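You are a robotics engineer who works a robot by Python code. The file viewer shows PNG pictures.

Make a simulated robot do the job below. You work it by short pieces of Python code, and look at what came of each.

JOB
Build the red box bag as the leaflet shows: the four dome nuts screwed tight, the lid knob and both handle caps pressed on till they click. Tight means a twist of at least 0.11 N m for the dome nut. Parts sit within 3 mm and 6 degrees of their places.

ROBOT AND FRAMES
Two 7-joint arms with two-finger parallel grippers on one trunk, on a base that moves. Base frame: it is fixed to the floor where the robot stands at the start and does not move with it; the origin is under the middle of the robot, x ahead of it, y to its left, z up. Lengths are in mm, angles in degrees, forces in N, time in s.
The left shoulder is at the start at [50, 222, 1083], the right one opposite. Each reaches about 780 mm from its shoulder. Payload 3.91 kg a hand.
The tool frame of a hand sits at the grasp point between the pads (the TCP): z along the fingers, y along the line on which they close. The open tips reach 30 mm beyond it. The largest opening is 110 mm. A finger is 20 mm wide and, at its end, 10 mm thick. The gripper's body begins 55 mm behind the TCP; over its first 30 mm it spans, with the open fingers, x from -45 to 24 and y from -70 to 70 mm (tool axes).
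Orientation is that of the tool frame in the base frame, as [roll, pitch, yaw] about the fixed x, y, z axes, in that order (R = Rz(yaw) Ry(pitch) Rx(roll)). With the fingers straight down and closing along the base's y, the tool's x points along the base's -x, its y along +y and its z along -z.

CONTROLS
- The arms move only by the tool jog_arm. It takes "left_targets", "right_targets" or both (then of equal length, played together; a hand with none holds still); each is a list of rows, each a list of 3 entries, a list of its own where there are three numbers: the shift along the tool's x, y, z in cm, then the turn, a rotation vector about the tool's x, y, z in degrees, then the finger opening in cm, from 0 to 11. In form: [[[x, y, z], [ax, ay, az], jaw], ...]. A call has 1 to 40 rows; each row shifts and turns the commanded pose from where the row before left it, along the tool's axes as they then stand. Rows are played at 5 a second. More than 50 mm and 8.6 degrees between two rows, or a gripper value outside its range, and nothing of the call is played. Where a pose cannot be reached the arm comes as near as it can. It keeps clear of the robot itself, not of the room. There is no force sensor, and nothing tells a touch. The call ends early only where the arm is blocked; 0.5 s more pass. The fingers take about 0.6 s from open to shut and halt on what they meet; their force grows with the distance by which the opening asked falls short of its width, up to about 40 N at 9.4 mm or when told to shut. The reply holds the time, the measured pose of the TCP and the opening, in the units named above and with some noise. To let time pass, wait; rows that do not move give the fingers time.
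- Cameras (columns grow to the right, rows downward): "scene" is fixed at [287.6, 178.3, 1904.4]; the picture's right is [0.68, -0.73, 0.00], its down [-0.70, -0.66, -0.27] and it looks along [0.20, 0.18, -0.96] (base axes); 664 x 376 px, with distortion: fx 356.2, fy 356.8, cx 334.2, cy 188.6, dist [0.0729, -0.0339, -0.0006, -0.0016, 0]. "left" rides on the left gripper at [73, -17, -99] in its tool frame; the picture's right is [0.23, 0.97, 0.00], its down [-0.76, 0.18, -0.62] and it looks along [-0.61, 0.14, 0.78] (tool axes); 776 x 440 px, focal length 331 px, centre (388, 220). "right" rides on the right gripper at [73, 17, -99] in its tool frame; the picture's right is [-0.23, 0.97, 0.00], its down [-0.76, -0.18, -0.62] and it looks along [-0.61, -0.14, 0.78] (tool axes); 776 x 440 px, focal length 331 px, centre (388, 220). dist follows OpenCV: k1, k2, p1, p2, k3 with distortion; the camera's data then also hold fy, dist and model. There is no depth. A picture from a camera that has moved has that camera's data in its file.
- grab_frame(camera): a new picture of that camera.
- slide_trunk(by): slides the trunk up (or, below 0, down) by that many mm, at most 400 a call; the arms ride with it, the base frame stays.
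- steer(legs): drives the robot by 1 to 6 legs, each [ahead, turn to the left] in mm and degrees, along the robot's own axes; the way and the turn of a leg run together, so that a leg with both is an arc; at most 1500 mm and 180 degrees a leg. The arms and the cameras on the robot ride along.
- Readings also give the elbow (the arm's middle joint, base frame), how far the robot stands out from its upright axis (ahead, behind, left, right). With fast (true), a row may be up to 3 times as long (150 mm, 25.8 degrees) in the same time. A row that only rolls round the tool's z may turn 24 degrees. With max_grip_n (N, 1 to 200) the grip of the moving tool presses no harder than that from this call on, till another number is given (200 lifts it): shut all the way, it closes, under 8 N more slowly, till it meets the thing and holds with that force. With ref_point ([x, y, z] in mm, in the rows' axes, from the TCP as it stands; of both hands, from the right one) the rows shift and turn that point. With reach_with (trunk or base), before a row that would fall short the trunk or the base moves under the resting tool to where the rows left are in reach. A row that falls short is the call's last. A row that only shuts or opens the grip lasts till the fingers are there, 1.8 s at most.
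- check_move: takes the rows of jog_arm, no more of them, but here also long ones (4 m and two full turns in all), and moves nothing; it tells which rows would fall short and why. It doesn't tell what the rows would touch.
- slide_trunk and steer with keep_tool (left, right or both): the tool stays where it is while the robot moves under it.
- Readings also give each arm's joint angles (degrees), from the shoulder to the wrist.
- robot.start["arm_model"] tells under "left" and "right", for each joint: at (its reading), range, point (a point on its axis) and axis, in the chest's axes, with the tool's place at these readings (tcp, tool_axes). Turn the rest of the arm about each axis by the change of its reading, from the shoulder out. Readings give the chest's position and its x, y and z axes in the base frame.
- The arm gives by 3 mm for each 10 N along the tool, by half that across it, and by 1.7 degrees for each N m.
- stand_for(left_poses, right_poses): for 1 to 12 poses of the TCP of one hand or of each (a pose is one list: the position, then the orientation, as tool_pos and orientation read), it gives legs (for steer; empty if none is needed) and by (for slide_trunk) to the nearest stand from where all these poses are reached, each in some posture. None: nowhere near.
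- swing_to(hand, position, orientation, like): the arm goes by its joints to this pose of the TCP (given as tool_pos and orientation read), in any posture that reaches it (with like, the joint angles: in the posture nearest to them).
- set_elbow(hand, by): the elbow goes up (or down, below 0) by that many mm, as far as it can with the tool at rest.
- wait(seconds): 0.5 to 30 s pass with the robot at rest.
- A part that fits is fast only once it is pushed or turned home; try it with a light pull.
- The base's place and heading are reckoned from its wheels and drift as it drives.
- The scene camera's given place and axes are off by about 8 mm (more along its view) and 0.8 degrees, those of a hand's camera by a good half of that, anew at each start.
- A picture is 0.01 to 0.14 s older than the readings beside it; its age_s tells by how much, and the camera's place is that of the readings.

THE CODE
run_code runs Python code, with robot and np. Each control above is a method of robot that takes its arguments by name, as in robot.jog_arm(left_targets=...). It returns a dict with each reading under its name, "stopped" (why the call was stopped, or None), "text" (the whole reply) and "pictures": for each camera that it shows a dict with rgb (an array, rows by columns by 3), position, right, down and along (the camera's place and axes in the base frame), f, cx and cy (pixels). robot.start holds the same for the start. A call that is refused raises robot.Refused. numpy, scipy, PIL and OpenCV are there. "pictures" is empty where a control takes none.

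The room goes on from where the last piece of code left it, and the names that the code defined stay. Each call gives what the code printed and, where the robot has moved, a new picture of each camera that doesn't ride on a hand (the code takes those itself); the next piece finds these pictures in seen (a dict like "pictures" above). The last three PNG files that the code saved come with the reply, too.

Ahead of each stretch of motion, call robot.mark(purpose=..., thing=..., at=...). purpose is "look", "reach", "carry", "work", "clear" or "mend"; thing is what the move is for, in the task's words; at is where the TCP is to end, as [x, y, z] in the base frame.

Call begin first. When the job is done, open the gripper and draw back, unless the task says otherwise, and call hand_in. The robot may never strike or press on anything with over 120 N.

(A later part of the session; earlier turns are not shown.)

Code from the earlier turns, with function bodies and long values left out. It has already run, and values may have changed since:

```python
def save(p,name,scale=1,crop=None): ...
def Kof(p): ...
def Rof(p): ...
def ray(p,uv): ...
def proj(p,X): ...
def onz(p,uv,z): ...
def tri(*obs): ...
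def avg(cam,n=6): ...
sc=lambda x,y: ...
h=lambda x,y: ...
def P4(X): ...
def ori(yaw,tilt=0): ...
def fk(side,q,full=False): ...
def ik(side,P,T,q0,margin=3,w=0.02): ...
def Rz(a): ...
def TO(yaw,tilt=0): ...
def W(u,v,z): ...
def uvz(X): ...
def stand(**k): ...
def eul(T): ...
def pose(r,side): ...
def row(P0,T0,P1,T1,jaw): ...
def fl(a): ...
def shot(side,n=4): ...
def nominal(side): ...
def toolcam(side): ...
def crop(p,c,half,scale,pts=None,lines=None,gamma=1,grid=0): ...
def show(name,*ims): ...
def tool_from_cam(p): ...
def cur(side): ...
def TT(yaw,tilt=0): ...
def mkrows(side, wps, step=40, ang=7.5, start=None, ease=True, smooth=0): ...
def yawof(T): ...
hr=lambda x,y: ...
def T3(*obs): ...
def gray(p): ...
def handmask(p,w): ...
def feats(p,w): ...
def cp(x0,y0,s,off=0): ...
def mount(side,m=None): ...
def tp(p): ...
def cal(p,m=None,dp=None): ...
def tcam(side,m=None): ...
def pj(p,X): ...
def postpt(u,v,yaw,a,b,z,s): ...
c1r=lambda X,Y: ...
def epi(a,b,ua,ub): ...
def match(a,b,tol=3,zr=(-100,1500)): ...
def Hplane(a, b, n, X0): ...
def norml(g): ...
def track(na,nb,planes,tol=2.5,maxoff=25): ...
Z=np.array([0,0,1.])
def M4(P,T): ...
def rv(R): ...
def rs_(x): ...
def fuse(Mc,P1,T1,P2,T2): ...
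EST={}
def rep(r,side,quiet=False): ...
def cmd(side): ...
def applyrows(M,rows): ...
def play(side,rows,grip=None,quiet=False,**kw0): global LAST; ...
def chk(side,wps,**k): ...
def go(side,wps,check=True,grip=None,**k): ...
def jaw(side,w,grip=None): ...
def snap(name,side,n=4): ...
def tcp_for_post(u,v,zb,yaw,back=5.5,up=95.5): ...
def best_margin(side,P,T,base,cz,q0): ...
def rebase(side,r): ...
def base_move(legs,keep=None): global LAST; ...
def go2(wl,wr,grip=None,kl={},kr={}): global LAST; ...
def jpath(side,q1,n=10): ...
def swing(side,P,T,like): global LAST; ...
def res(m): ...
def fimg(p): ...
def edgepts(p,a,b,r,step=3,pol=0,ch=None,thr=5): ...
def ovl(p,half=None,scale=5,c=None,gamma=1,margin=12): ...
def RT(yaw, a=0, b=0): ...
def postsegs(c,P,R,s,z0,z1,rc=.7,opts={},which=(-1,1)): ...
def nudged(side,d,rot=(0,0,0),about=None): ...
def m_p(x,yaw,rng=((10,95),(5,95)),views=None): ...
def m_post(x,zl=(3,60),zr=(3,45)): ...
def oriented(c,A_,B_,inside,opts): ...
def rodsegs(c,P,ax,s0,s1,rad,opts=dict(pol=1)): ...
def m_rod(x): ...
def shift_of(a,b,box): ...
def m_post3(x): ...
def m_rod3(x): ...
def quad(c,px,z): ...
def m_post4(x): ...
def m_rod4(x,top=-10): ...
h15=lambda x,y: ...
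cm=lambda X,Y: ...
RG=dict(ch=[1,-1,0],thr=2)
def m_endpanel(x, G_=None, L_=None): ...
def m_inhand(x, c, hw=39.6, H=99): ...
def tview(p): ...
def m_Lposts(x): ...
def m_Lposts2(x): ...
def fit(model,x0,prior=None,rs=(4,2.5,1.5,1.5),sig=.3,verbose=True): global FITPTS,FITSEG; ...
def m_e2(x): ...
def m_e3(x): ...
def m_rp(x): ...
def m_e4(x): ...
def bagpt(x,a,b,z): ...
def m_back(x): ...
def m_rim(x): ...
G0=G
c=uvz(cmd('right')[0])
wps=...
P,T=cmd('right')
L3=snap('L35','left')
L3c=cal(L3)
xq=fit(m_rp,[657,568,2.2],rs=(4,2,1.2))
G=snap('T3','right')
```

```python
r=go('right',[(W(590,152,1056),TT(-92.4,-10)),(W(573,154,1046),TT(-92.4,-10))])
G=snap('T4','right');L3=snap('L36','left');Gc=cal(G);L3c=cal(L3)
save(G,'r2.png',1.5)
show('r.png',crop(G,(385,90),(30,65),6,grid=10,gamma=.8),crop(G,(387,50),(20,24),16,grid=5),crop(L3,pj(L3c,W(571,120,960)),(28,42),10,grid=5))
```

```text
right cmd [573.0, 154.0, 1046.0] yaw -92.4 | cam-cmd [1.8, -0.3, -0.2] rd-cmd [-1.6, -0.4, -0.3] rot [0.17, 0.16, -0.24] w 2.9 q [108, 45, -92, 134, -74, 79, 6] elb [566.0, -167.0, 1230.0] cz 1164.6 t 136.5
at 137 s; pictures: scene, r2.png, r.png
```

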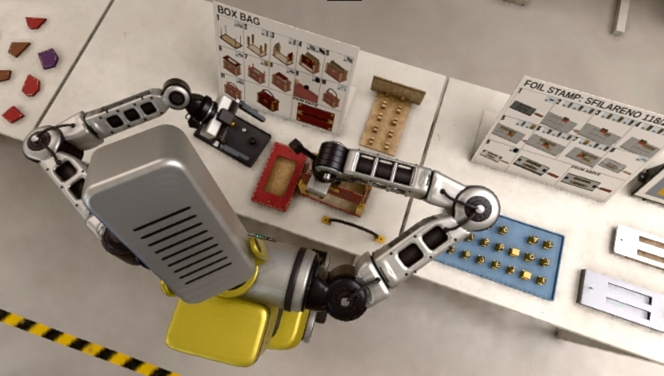

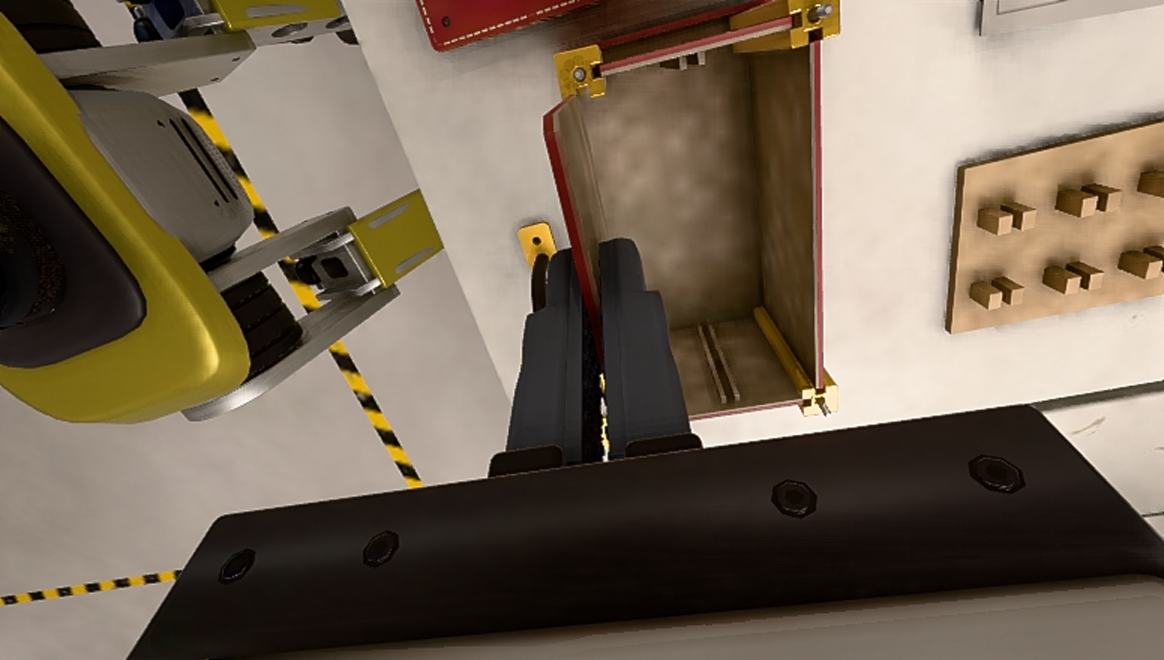

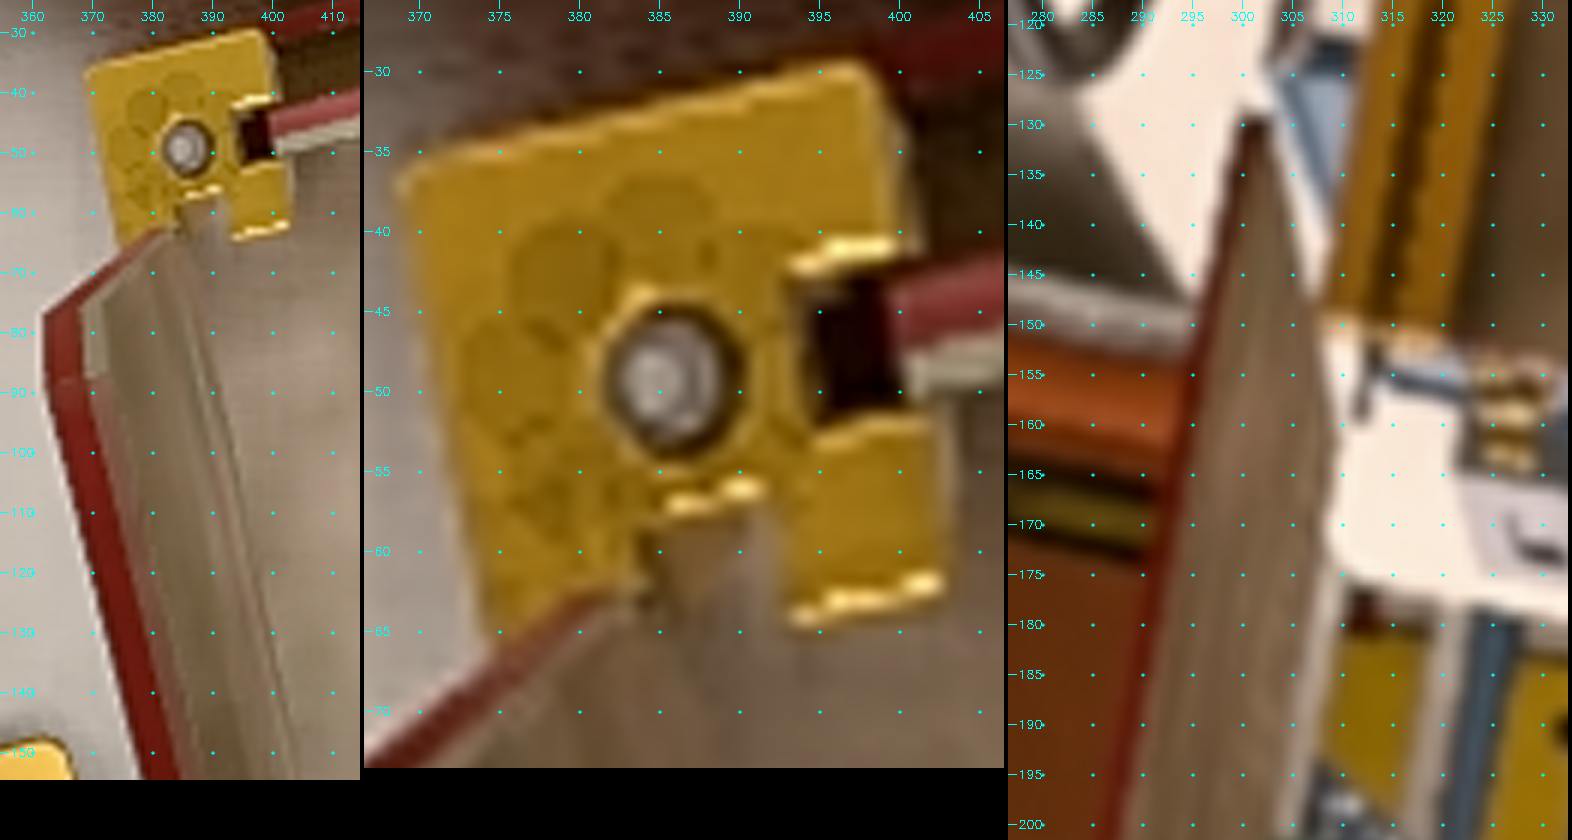

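```python
def m_front(x):
    P=W(*x[:3]);R=RT(x[3],x[4],x[5]);hl=x[6];Q=lambda *a:P+R@np.array(a,float);t=1.9
    return [(Gc,Q(t,hl-8,0),Q(t,30,0),dict(thr=1.5)),(Gc,Q(-t,hl,30),Q(-t,hl,92),{'step':2}),(Gc,Q(-t,hl-6,99),Q(-t,62,99),RG),(Gc,Q(.4,hl-6,99),Q(.4,40,99),RG),
      (L3c,Q(-t,hl,5),Q(-t,hl,22),dict(ch=[0,.5,.5])),(L3c,Q(t,-hl,6),Q(t,-hl,60),{}),(L3c,Q(t,-hl+8,0),Q(t,hl-8,0),dict(pol=0))]
print(uvz(onz(Gc,[(385.5,66),(403.5,150)],947)),uvz(onz(Gc,[(361.8,89),(372.3,87),(378,150)],1046)))
xr_=fit(lambda x:m_front(x)[:4],[570.7,120.5,947,-2.4,0,0,84.4],lambda x:[x[4]/.1,(x[6]-84.4)/.1,(x[2]-947)/.3],rs=(3,2,1.5));print('R',xr_);i1=ovl(G,scale=6)
xl_=fit(lambda x:m_front(x)[4:],[570,121,950,-2.4,0,0,84.4],lambda x:[x[4]/.1,(x[6]-84.4)/.1,(x[1]-121)/.1],rs=(3,2,1.5));print('L',xl_);i2=ovl(L3,scale=9)
print('NL groove',uvz(onz(Gc,[(383,58.5),(391.8,56.5),(393.3,64.8)],931)))
print('rods',uvz(onz(Gc,[(385,49.3),(828/1.5-.2,11/1.5-.2),(826/1.5-.2,411/1.5-.2)],943.3)))
def m_bk(x):
    Q=lambda a,b:bagpt(x,a,b,929.5)
    return [(Gc,Q(45-.4,-78),Q(45-.4,78),RG)]
print('back line',fit(m_bk,[618.5,120,-2.4],lambda x:[(x[1]-120)/.01],rs=(3,1.5,1.2)))
print('L NR',fit(m_rp,[657.8,568.7,2.2],rs=(2,1.2)),'L NL',fit(lambda x:rodsegs(L3c,W(x[0],211.4,943.5),Z,-9,-3,x[1],dict(pol=1,step=1.5)),[575,1.6],rs=(2,1.2)))
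show('r.png',i1,i2)
```

```text
[[575.58 202.79 947.  ]
 [573.63 153.02 947.  ]] [[ 573.5   202.64 1046.  ]
 [ 576.78  202.35 1046.  ]
 [ 573.    183.1  1046.  ]]
26:0.00/0.29 9:0.02/0.17 0 37:-0.03/0.32
R [570.28 120.63 947.01  -2.91   0.05  -0.63  84.4 ]
6:-0.10/0.67 13:0.03/0.75 10:0.03/0.25
L [568.38 121.   947.27  -2.84   0.01   4.91  84.4 ]
NL groove [[574.15 206.5  931.  ]
 [579.58 206.15 931.  ]
 [579.29 201.51 931.  ]]
rods [[577.36 210.98 943.3 ]
 [667.55 206.76 943.3 ]
 [659.15  29.23 943.3 ]]
73:-0.00/0.09
back line [619.3  120.    -2.29]
6:0.08/0.39 5:0.08/0.42 6:-0.02/0.09 6:-0.02/0.14
4:-0.01/0.13 4:-0.01/0.08
L NR [658.04 568.7    2.21] L NL [575.99   1.66]
at 137 s; pictures: r.png
```

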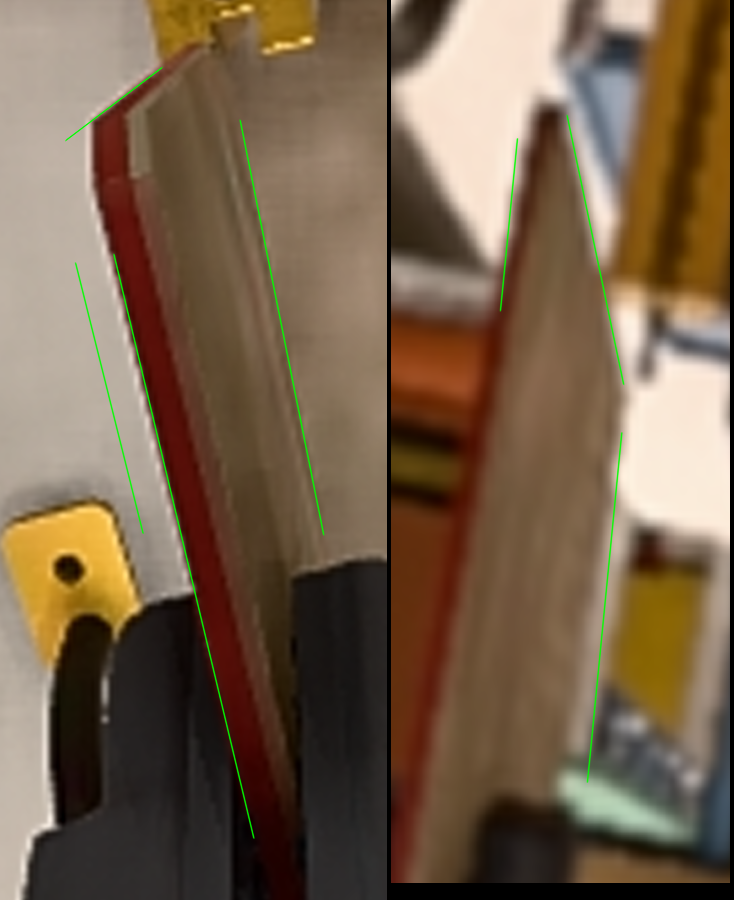

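```python
xr_=fit(lambda x:m_front(x)[:4],[570.3,120.6,947,-2.3,0,.85,84.4],lambda x:[x[4]/.1,(x[6]-84.4)/.1,(x[2]-947)/.3],rs=(1.5,1.2));print('R',xr_);i1=ovl(G,scale=6)
xl_=fit(lambda x:m_front(x)[4:],[568.8,121,950,-2.6,0,.5,84.4],lambda x:[x[4]/.1,(x[6]-84.4)/.1,(x[1]-121)/.1,(x[5]-.6)/.4],rs=(1.5,1.2));print('L',xl_);i2=ovl(L3,scale=9)
show('r.png',i1,i2)
```

```text
26:-0.01/0.21 8:0.01/0.10 17:-0.55/0.08 37:0.35/0.27
R [570.35 121.05 946.88  -2.87  -0.05   0.6   84.4 ]
6:-0.06/0.12 13:0.03/0.12 9:0.04/0.27
L [569.31 121.   949.44  -2.98   0.01   0.47  84.4 ]
at 137 s; pictures: r.png
```

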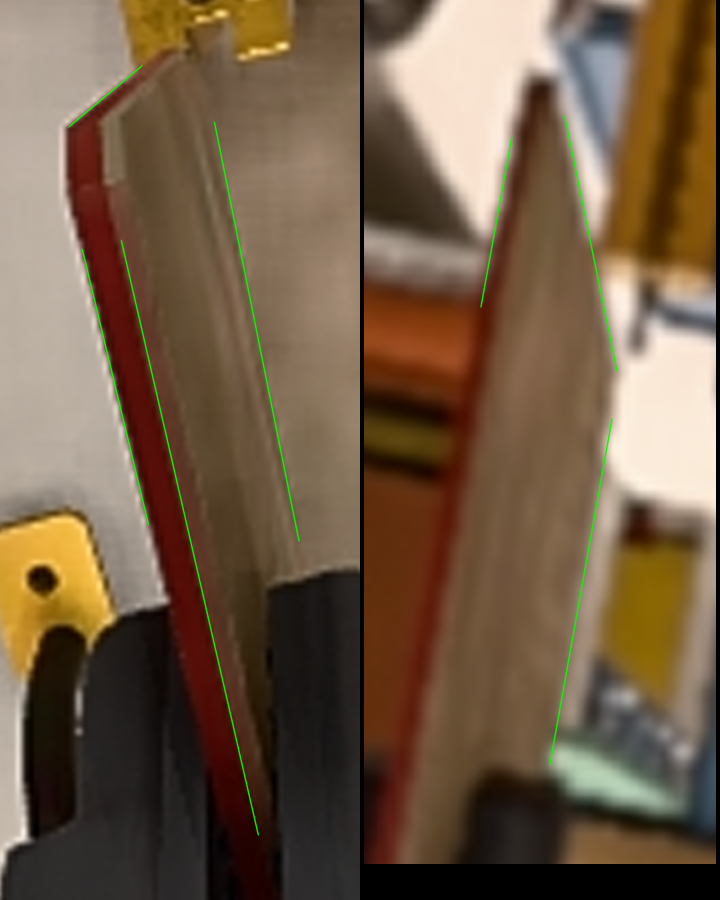

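```python
r=go('right',[nudged('right',(3.05,0,-3),(0,-.5,.45),W(570.3,121,947))+(None,5),nudged('right',(3.05,0,-14.5),(0,-.5,.45),W(570.3,121,947))+(None,10)])
G=snap('T5','right');L3=snap('L37','left');Gc=cal(G);L3c=cal(L3)
xl_=fit(lambda x:m_front(x)[4:],[572.4,121,935,-2.5,0,0,84.4],lambda x:[x[4]/.1,(x[6]-84.4)/.1,(x[1]-121)/.1,(x[5])/.4],rs=(1.5,1.2));print('L',xl_);i2=ovl(L3,scale=9)
show('r.png',crop(G,(383,56),(20,24),16,grid=5),crop(L3,pj(L3c,W(571,120,940)),(22,34),12,grid=5),i2)
```

```text
right cmd [574.9, 154.0, 1031.5] yaw -92.0 | cam-cmd [0.0, -0.0, -1.1] rd-cmd [-1.7, -1.4, -0.8] rot [-0.11, 0.12, -0.1] w 2.9 q [106, 45, -94, 134, -78, 78, 6] elb [569.0, -168.0, 1226.0] cz 1164.6 t 137.3 
6:0.25/0.58 12:0.02/0.25 11:0.00/0.56
L [572.23 121.   931.73  -2.47   0.     0.34  84.4 ]
at 137 s; pictures: scene, r.png
```

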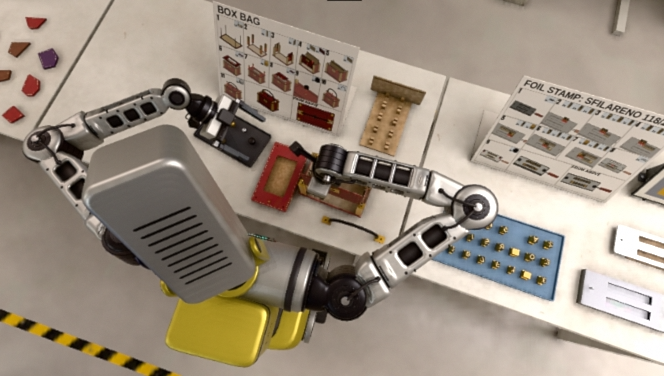

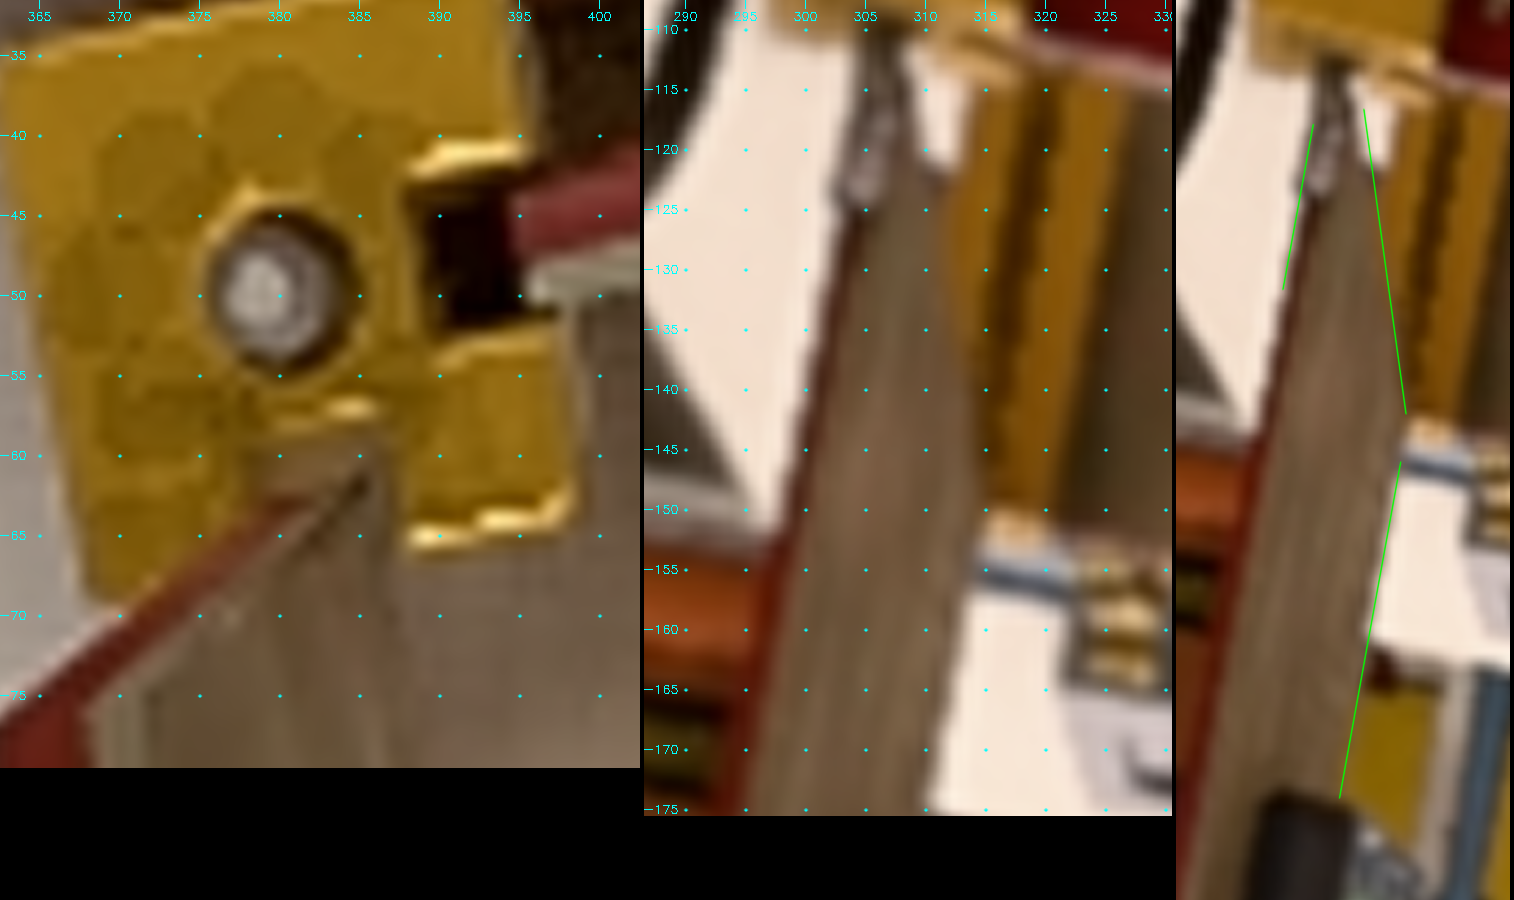

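```python
G0=G
r=go('right',[nudged('right',(.1,.1,-11))],step=5)
G=snap('T6','right');L3=snap('L38','left');Gc=cal(G);L3c=cal(L3)
sh=shift_of(G0,G,(358,78,380,120));print(sh)
show('r.png',crop(G,(383,60),(22,28),14,grid=5),crop(L3,pj(L3c,W(571,120,940)),(22,34),12,grid=5))
```

```text
right cmd [575.0, 154.1, 1020.5] yaw -92.0 | cam-cmd [0.4, 0.7, -1.1] rd-cmd [-0.6, -0.1, -0.8] rot [-0.1, 0.12, -0.07] w 2.9 q [105, 45, -95, 134, -80, 77, 6] elb [569.0, -168.0, 1217.0] cz 1164.6 t 138.4 
(np.float64(-0.01), np.float64(-0.03), 1.0)
at 138 s; pictures: scene, r.png
```

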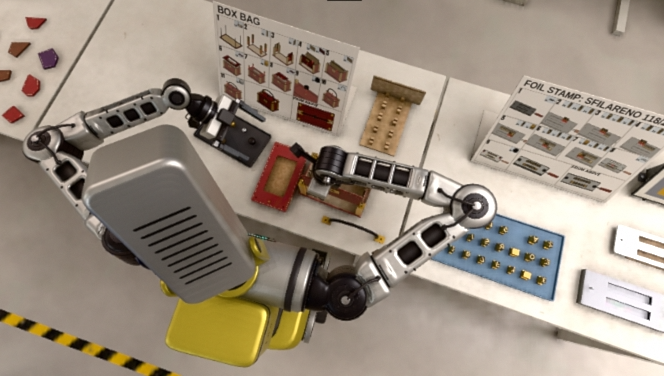

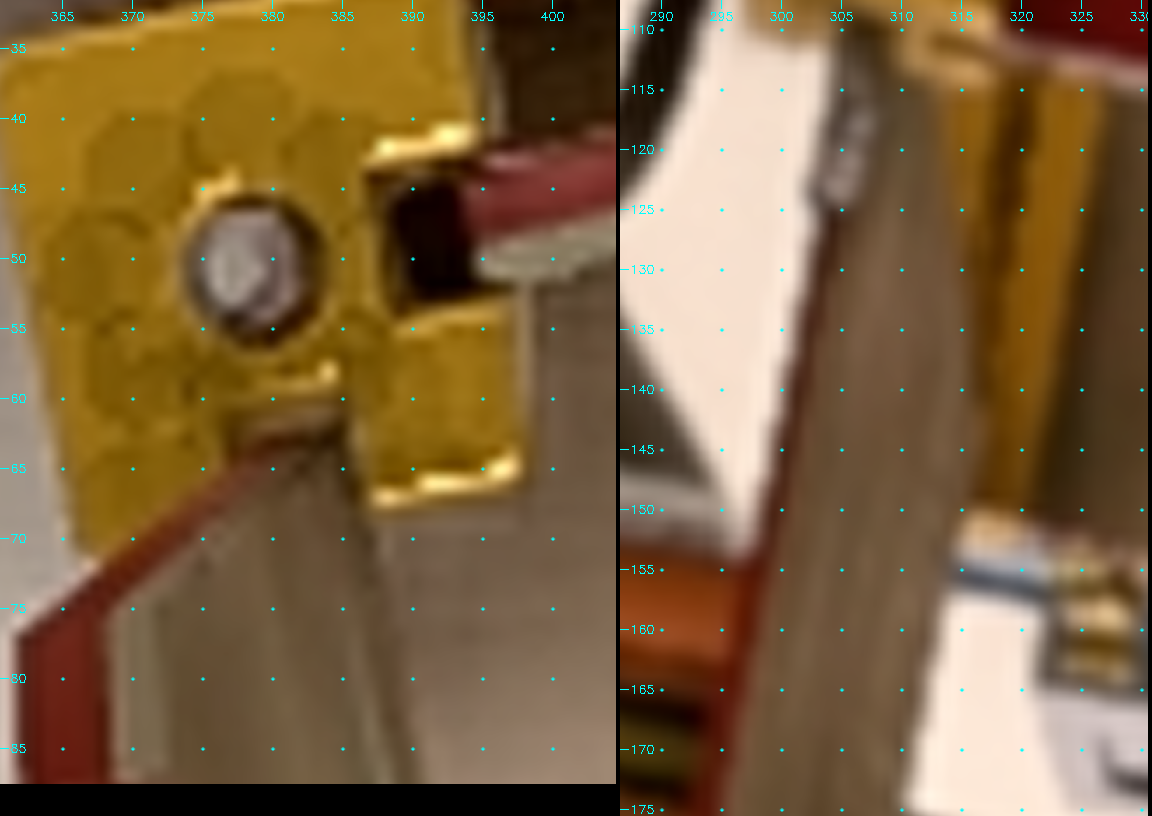

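```python
c=uvz(cmd('right')[0])
r=go('right',[(W(c[0],c[1],941),None,None,18),(W(c[0],c[1],929),None,None,8)])
G=snap('T7','right');L3=snap('L39','left');Gc=cal(G);L3c=cal(L3)
show('r.png',crop(G,(370,85),(40,50),7,grid=10),crop(L3,pj(L3c,W(575,120,925)),(40,34),9,grid=10))
```

```text
right cmd [575.0, 154.1, 929.0] yaw -92.0 | cam-cmd [-0.4, 1.5, 2.0] rd-cmd [-0.6, 1.3, 0.9] rot [0.13, 0.01, -0.23] w 2.9 q [94, 44, -106, 134, -98, 69, 9] elb [580.0, -161.0, 1174.0] cz 1162.4 t 140.3
at 140 s; pictures: scene, r.png
```

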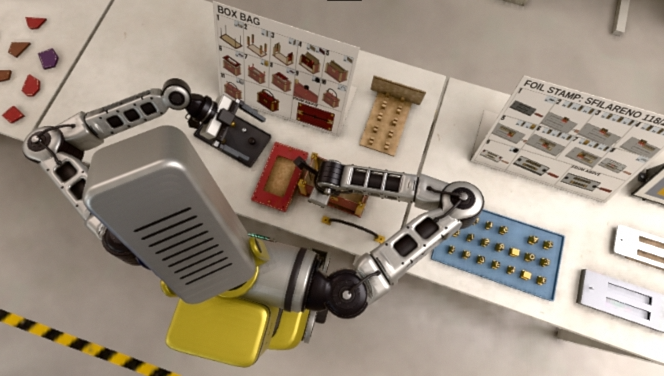

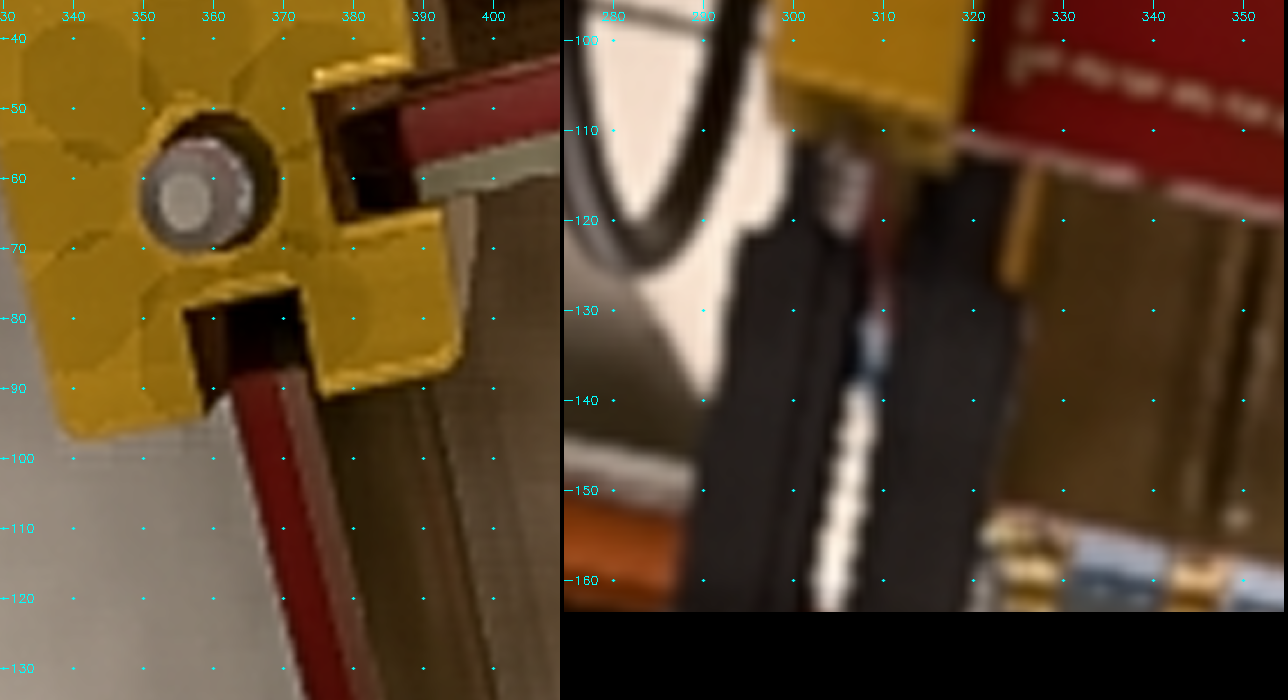

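```python
robot.mark(purpose='clear',thing='front panel',at=fl(W(575,154,990)))
play('right',[[[0,0,-.1],[0,0,0],2.4]],quiet=True)
robot.mark(purpose='reach',thing='divider',at=fl(W(986,68,920)))
P,T=cmd('right')
r=go('right',[(P+W(0,0,58),None,24,28),(W(760,110,995),TT(-91,-10),24)])
r=base_move([[0,26]],'both')
wps=[(W(900,72,985),None),(W(985,68,962),TT(-90.4,-10),24)]
print(chk('right',wps+[(W(987,68,920),None),(W(987,68,960),None)])[1])
r=go('right',wps)
G=snap('U1','right');Gc=cal(G)
show('r.png',crop(G,(400,170),(80,135),3.3,grid=20,gamma=.8),crop(G,(385,90),(25,50),9,grid=10,gamma=.8))
```

```text
right cmd [760.0, 110.0, 995.0] yaw -91.0 | cam-cmd [0.9, 2.3, -1.6] rd-cmd [-0.2, 1.8, -2.2] rot [0.13, 0.37, 0.07] w 23.9 q [99, 42, -99, 94, -78, 78, -33] elb [587.0, -152.0, 1197.0] cz 1162.0 t 143.2 
robot [270.36 226.15] 31.500000000000004 None
left cmd [632.1, 390.2, 1014.9] yaw -89.3 | cam-cmd [-0.1, 0.2, -0.1] rd-cmd [0.1, -0.2, 0.1] rot [-0.0, -0.0, -0.0] w 110.1 q [80, 23, -81, 88, 125, -69, -64] elb [379.0, 672.0, 1118.0] cz 1163.5 t 147.7 
right cmd [760.8, 116.5, 994.2] yaw -90.3 | cam-cmd [0.4, 0.2, -0.4] rd-cmd [-0.4, -0.2, 0.4] rot [-0.0, -0.0, 0.0] w 23.9 q [101, 86, -98, 118, -84, 83, -26] elb [616.0, -167.0, 1169.0] cz 1163.5 t 147.7 
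every row is in reach
right cmd [985.0, 68.0, 962.0] yaw -90.4 | cam-cmd [2.3, -0.1, -0.5] rd-cmd [0.8, 0.3, -1.1] rot [0.05, -0.0, 0.15] w 23.9 q [90, 56, -95, 43, -77, 84, -72] elb [708.0, -37.0, 1163.0] cz 1163.6 t 149.8
at 150 s; pictures: scene, r.png
```

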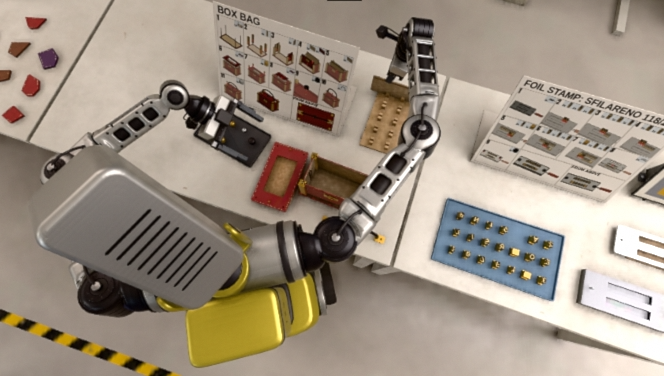

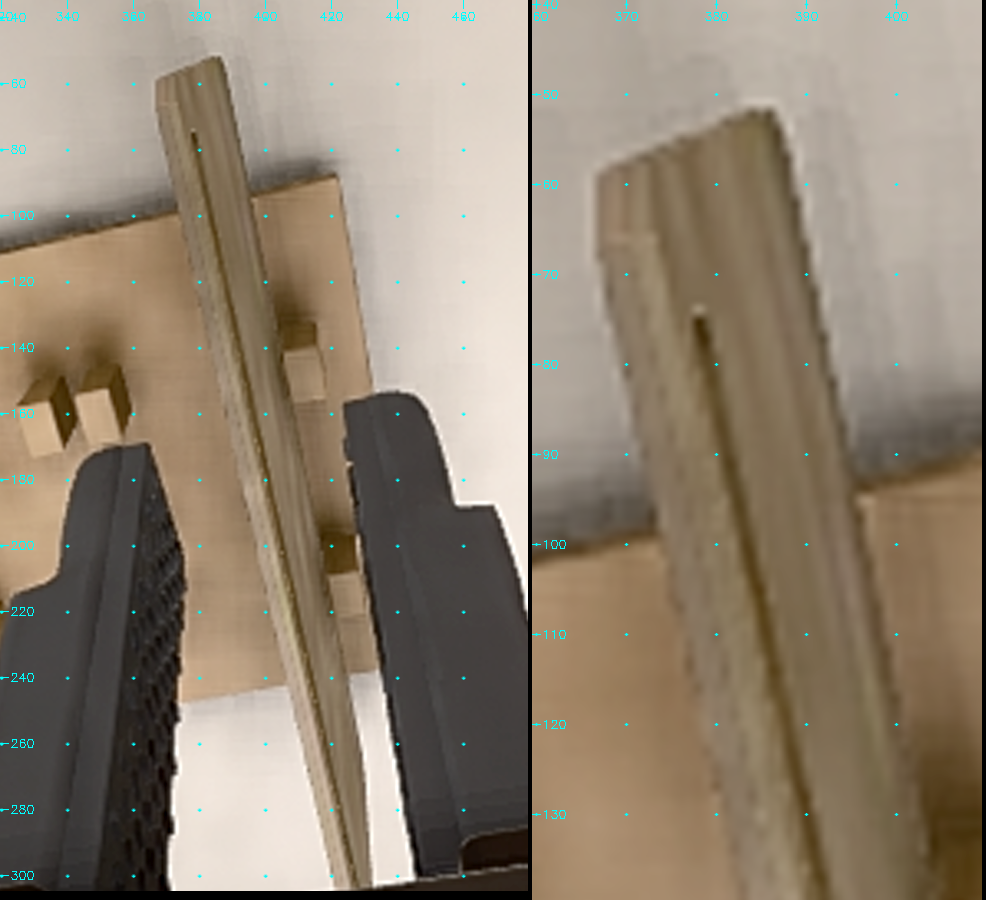

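```python
top=uvz(onz(Gc,[(366.7,66),(373.3,65),(418,285),(423,284)],918.5));print(top)
bot=uvz(onz(Gc,[(386.5,52.5),(395.7,94),(430.5,262)],828));print(bot)
print(uvz(onz(Gc,[(405.5,141),(415.5,138.7)],847)))
off=uvz(cmd('right')[0]-EST['right'][0]);print(off)
```

```text
[[982.53 121.23 918.5 ]
 [985.31 120.98 918.5 ]
 [982.15   3.55 918.5 ]
 [985.1    3.73 918.5 ]]
[[986.92 122.97 828.  ]
 [987.29  96.74 828.  ]
 [987.2  -46.85 828.  ]]
[[988.29  68.39 847.  ]
 [995.16  68.47 847.  ]]
[-0.74 -0.05  0.41]
at 150 s; pictures: none, as the robot has not moved
```

```python
r=go('right',[(W(984.5,68,945),TT(-90.2,-10),22,20),(W(985.1,68,921),None,20,18)])
jaw('right',0)
U2=snap('U2','right')
robot.mark(purpose='carry',thing='divider into the rails',at=fl(W(619,150,924)))
P,T=cmd('right')
r=go('right',[(P+W(0,0,30),None,None,18),(W(940,72,1000),None),(W(830,95,1040),None),(W(740,120,1048),TT(-92.3,-10))],smooth=1)
r=base_move([[0,-29]],'both')
r=go('right',[(W(635,147,1048),TT(-92.3,-10)),(W(619,149.5,1040),TT(-92.3,-10))])
G=snap('U3','right');L3=snap('L40','left');Gc=cal(G);L3c=cal(L3)
save(G,'r2.png',1.5)
show('r.png',crop(G,(385,90),(30,65),6,grid=10,gamma=.8),crop(G,(387,55),(20,24),16,grid=5),crop(L3,pj(L3c,W(617,120,955)),(28,42),10,grid=5))
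```

```text
right cmd [985.1, 68.0, 921.0] yaw -90.2 | cam-cmd [1.8, 0.4, -0.5] rd-cmd [0.7, 0.8, -0.6] rot [0.04, -0.08, -0.16] w 20.0 q [85, 55, -95, 42, -76, 79, -73] elb [709.0, -37.0, 1143.0] cz 1163.6 t 150.8 
right cmd [985.1, 68.0, 921.0] yaw -90.2 | cam-cmd [1.9, 0.6, -0.4] rd-cmd [0.8, 1.0, -0.6] rot [0.04, -0.15, -0.16] w 2.0 q [85, 55, -95, 42, -76, 79, -73] elb [709.0, -38.0, 1148.0] cz 1163.6 t 151.4 
right cmd [740.0, 120.0, 1048.0] yaw -92.3 | cam-cmd [1.7, 0.5, -0.8] rd-cmd [-0.3, 0.2, -0.3] rot [-0.0, -0.04, -0.17] w 2.0 q [104, 86, -90, 122, -78, 92, -19] elb [617.0, -170.0, 1174.0] cz 1164.5 t 153.9 
robot [270.64 226.02] 3.3000000000000007 None
left cmd [630.8, 393.2, 1015.7] yaw -89.0 | cam-cmd [-0.6, 0.6, 0.3] rd-cmd [0.6, -0.6, -0.3] rot [0.0, 0.0, 0.0] w 110.1 q [74, 69, -77, 118, 124, -58, -56] elb [412.0, 725.0, 1131.0] cz 1163.3 t 159.0 
right cmd [740.5, 125.2, 1046.9] yaw -91.6 | cam-cmd [0.4, 0.4, -0.0] rd-cmd [-0.4, -0.4, 0.0] rot [-0.0, 0.0, -0.0] w 2.0 q [103, 38, -94, 95, -75, 84, -28] elb [578.0, -146.0, 1215.0] cz 1163.3 t 159.0 
right cmd [619.0, 149.5, 1040.0] yaw -92.3 | cam-cmd [0.4, -1.3, 0.3] rd-cmd [-1.1, -0.5, 1.0] rot [-0.12, -0.26, 0.17] w 2.0 q [106, 43, -94, 123, -76, 80, -5] elb [566.0, -167.0, 1224.0] cz 1160.1 t 160.5
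at 160 s; pictures: scene, r2.png, r.png
```

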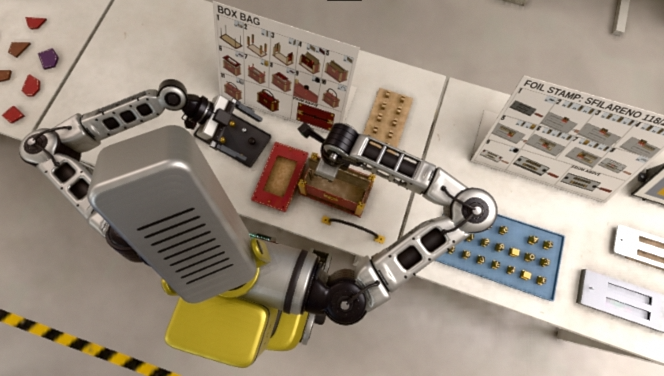

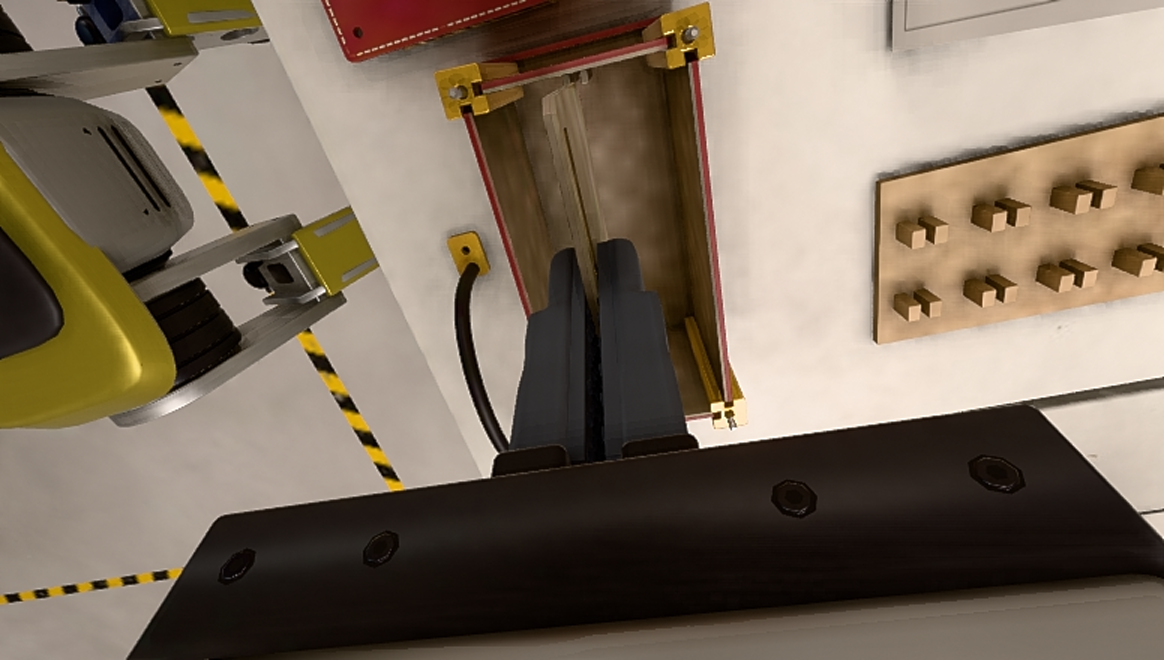

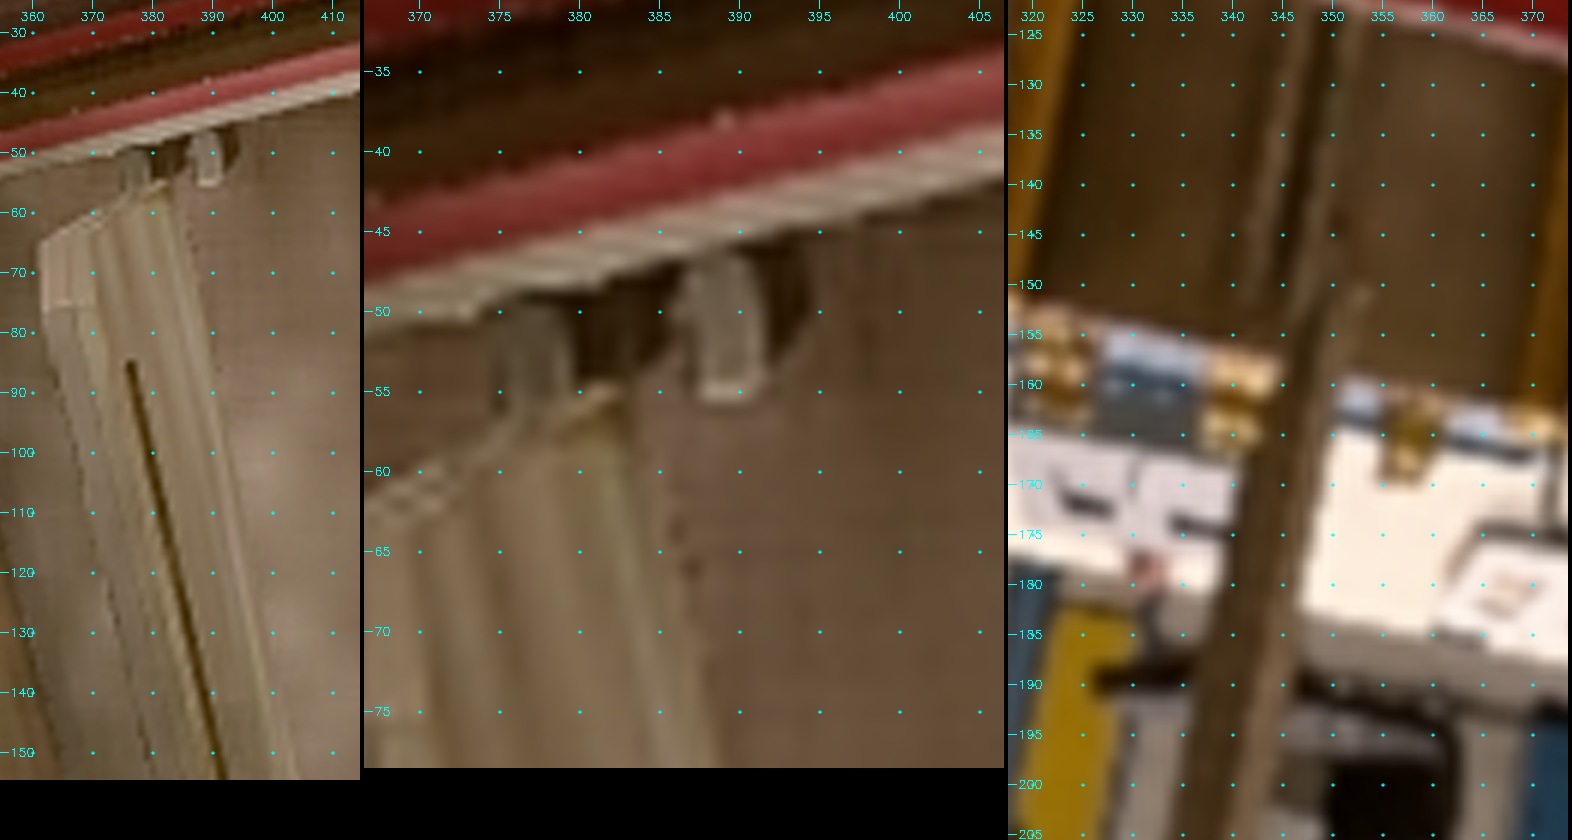

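```python
def m_div(x):
    P=W(*x[:3]);R=RT(x[3],x[4],x[5]);hl=x[6];Q=lambda *a:P+R@np.array(a,float);t=1.45
    return [(Gc,Q(t,hl-8,0),Q(t,28,0),dict(thr=1.5)),(Gc,Q(-t,hl-6,91),Q(-t,60,91),dict(thr=1.5)),
      (L3c,Q(t,hl,10),Q(t,hl,32),dict(ch=[0,.5,.5])),(L3c,Q(-t,-hl,5),Q(-t,-hl,42),dict(ch=[0,.5,.5]))]
print('bottom',uvz(onz(Gc,[(383.2,58),(403,154)],946.5)),'top',uvz(onz(Gc,[(361.3,77),(370,75.5),(378.7,150)],1037.5)),'end',uvz(onz(Gc,[(382,54.5)],949.5)))
print('slot',uvz(onz(Gc,[(379.2,51),(387,49.5),(387.6,55.8),(391.8,55.2)],922)),'panel inner',uvz(onz(Gc,[(383,47.3)],929.5)))
print('rods',uvz(onz(Gc,[(457/1.5-.2,92/1.5-.2),(690/1.5-.2,33/1.5-.2),(731/1.5-.2,425/1.5-.2)],943.3)))
def m_bk(x):
    Q=lambda a,b:bagpt(x,a,b,929.5)
    return [(Gc,Q(45-.4,-78),Q(45-.4,78),dict(ch=[1,-1,0],pol=0,thr=4)),(Gc,Q(-45+.4,-10),Q(-45+.4,78),RG)]
print('walls',fit(m_bk,[618.5,119,-2.4],lambda x:[(x[1]-119)/.01],rs=(3,1.5,1.2)));i0=ovl(G)
xr_=fit(lambda x:m_div(x)[:2],[616,117.5,946.5,-2.3,0,.7,86],lambda x:[x[4]/.1,(x[6]-86)/.1,(x[2]-946.5)/.3,(x[1]-117.5)/.1],rs=(2,1.5,1.2));print('R',xr_);i1=ovl(G,scale=6)
xl_=fit(lambda x:m_div(x)[2:],[616,118,949,-2.3,0,.5,86],lambda x:[x[4]/.1,(x[6]-86)/.1,(x[1]-118)/.1,(x[5]-.6)/.5,(x[2]-949)/.1],rs=(3,1.5,1.2));print('L',xl_);i2=ovl(L3,scale=9,margin=25)
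print('L slot',fit(lambda x:rodsegs(L3c,W(x[0],34,920),Z,-28,-4,x[1],dict(pol=1,thr=1.5)),[613.5,2.3],rs=(2,1.2)))
show('r.png',i0,i1,i2,ovl(L3,scale=9))
```

```text
bottom [[621.75 202.07 946.5 ]
 [619.48 146.93 946.5 ]] top [[ 619.45  201.03 1037.5 ]
 [ 622.17  200.75 1037.5 ]
 [ 618.44  177.54 1037.5 ]] end [621.76 203.95 949.5 ]
slot [[618.89 205.78 922.  ]
 [623.7  205.34 922.  ]
 [623.17 201.93 922.  ]
 [625.74 201.59 922.  ]] panel inner [622.08 207.11 929.5 ]
rods [[578.14 211.85 943.3 ]
 [665.24 208.18 943.3 ]
 [657.99  30.4  943.3 ]]
56:0.46/0.79 43:-0.25/0.10
walls [618.07 119.    -1.78]
28:-0.03/0.20 20:0.05/0.23
R [614.5  117.5  946.5   -3.42  -0.     1.05  86.  ]
6:0.02/0.13 6:0.00/0.15
L [615.68 118.   949.    -2.11   0.     0.24  86.  ]
5:-0.02/0.11 5:-0.01/0.07
L slot [612.24   1.91]
at 160 s; pictures: r.png
```

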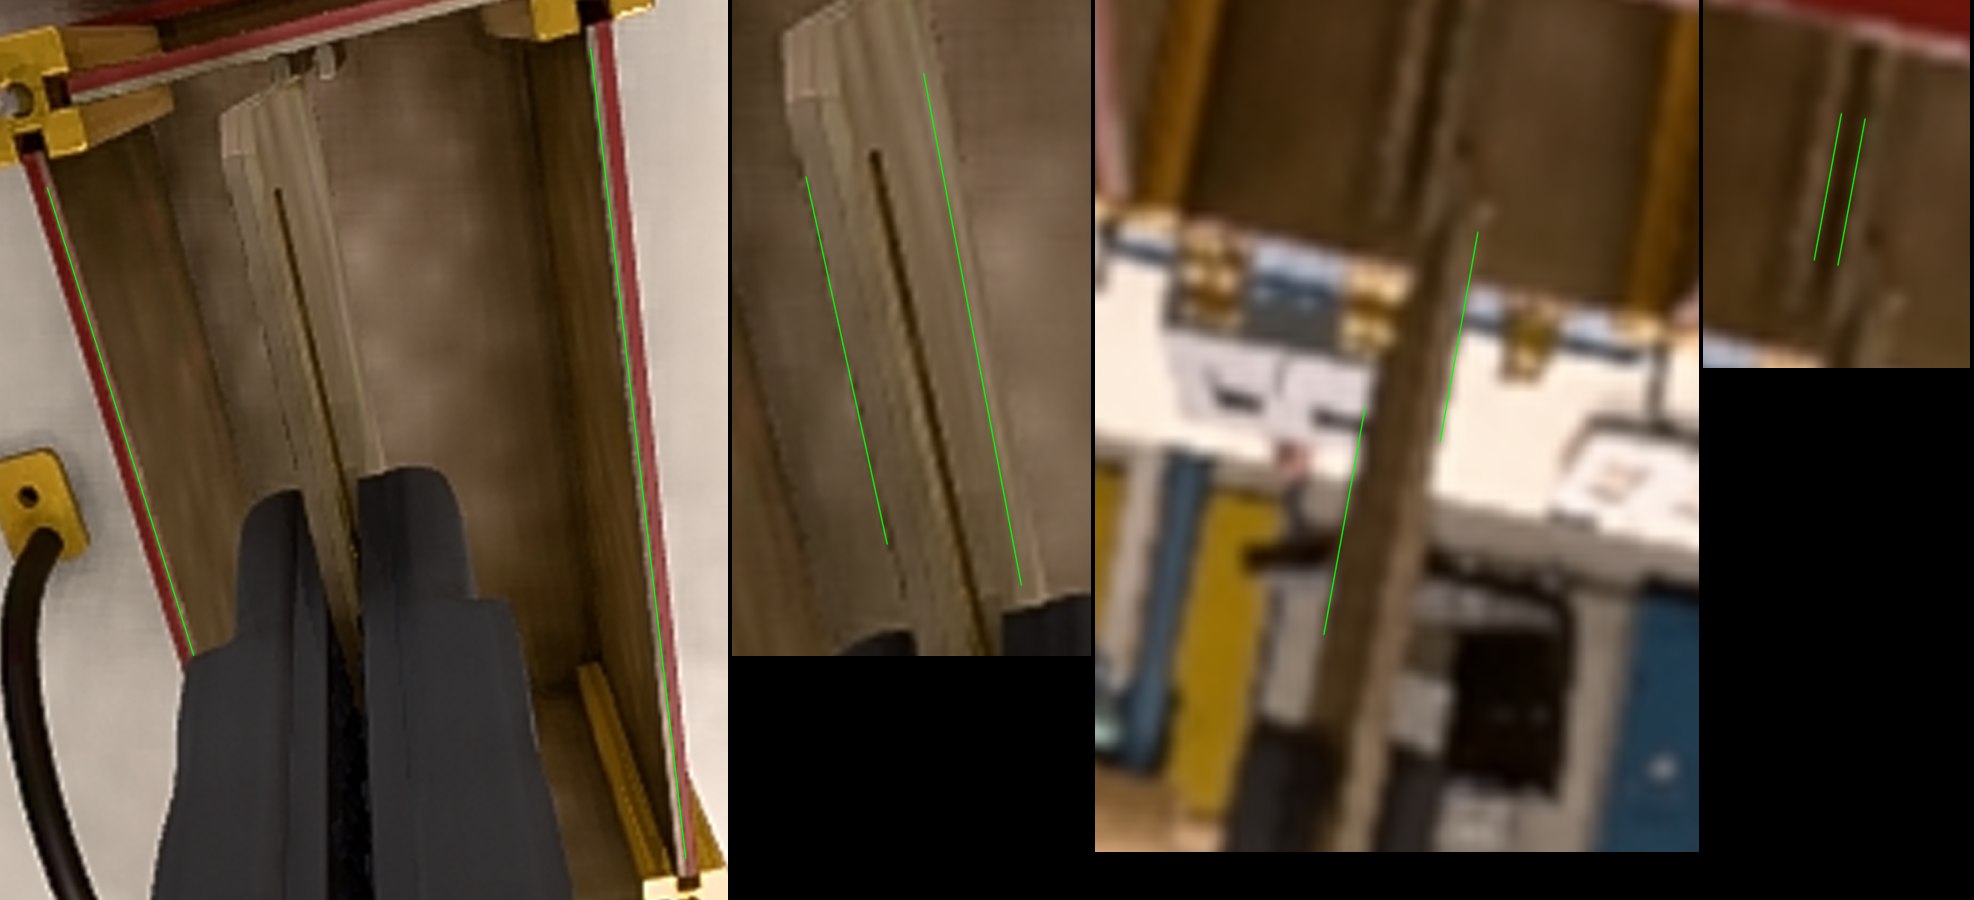

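```python
c0=W(617,117.5,946.5)
r=go('right',[nudged('right',(.5,1.3,-8),(0,-.3,-.2),c0)+(None,8),nudged('right',(.5,1.3,-21.5),(0,-.3,-.2),c0)+(None,7)])
G=snap('U4','right');L3=snap('L41','left');Gc=cal(G);L3c=cal(L3)
xl_=fit(lambda x:m_div(x)[2:],[616.2,119.3,949,-2.3,0,0,86],lambda x:[x[4]/.1,(x[6]-86)/.1,(x[1]-119.3)/.1,(x[5])/.5,(x[2]-949)/.1],rs=(3,1.5,1.2));print('L',xl_)
show('r.png',crop(G,(383,56),(18,22),16,grid=5,gamma=.7),crop(L3,pj(L3c,W(617,120,935)),(22,34),11,grid=5,gamma=.6))
```

```text
right cmd [619.1, 150.8, 1018.5] yaw -92.5 | cam-cmd [1.0, 1.7, -0.1] rd-cmd [-0.5, 0.8, -0.4] rot [-0.11, 0.1, -0.11] w 2.0 q [104, 42, -95, 124, -79, 78, -3] elb [570.0, -165.0, 1216.0] cz 1160.1 t 161.8 
6:0.02/0.12 6:0.03/0.15
L [615.56 119.3  949.    -2.63  -0.    -0.17  86.  ]
at 162 s; pictures: scene, r.png
```

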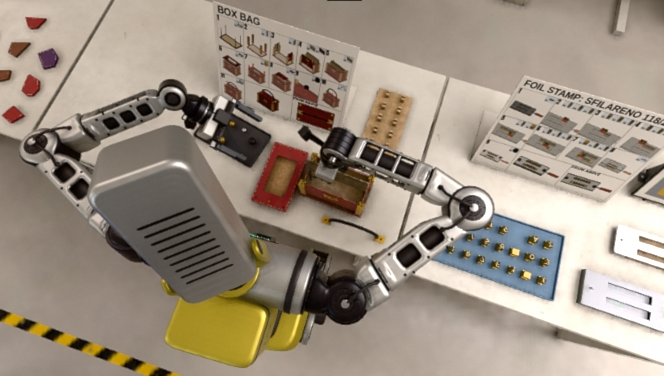

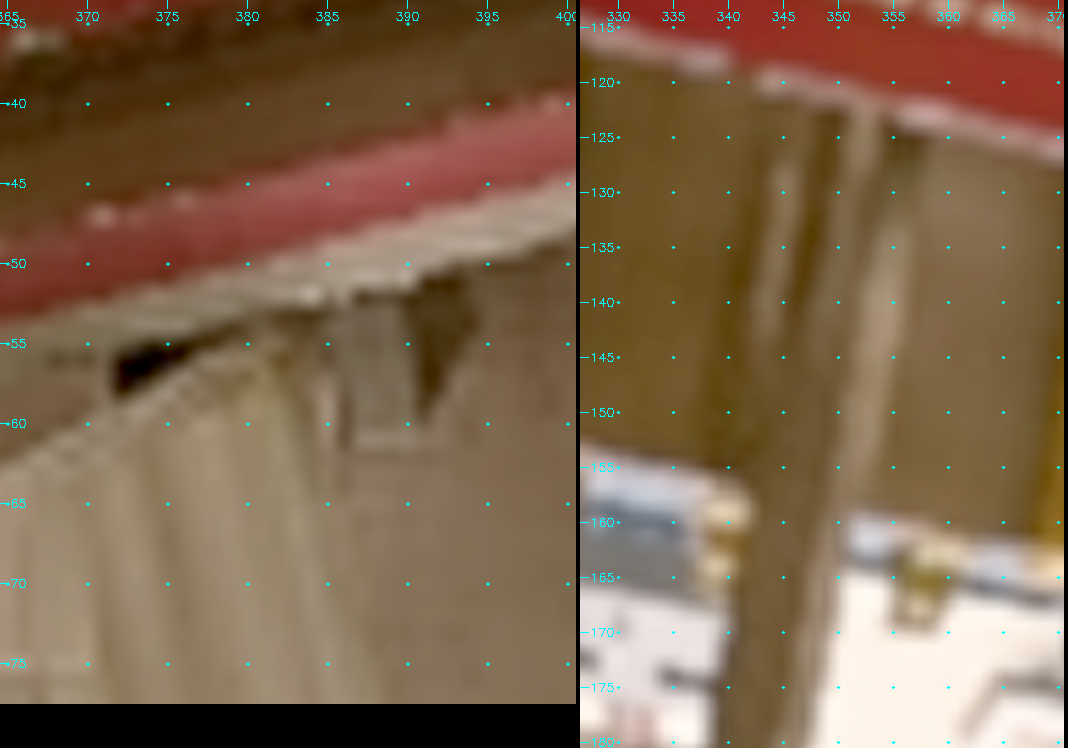

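```python
G0=G
r=go('right',[nudged('right',(.35,0,-12),(0,0,.15),W(617,119,925))],step=5)
G=snap('U5','right');L3=snap('L42','left');Gc=cal(G);L3c=cal(L3)
sh=shift_of(G0,G,(358,66,385,110));print(sh)
show('r.png',crop(G,(383,65),(25,30),12,grid=5,gamma=.7),crop(L3,pj(L3c,W(617,120,935)),(22,34),11,grid=5,gamma=.6))
```

```text
right cmd [619.4, 150.8, 1006.5] yaw -92.4 | cam-cmd [1.4, -0.2, 0.7] rd-cmd [-0.3, 0.1, 0.7] rot [-0.23, 0.14, -0.28] w 2.0 q [102, 42, -96, 124, -81, 77, -3] elb [569.0, -166.0, 1210.0] cz 1160.1 t 162.8 
(np.float64(-0.04), np.float64(0.01), 0.98)
at 163 s; pictures: scene, r.png
```

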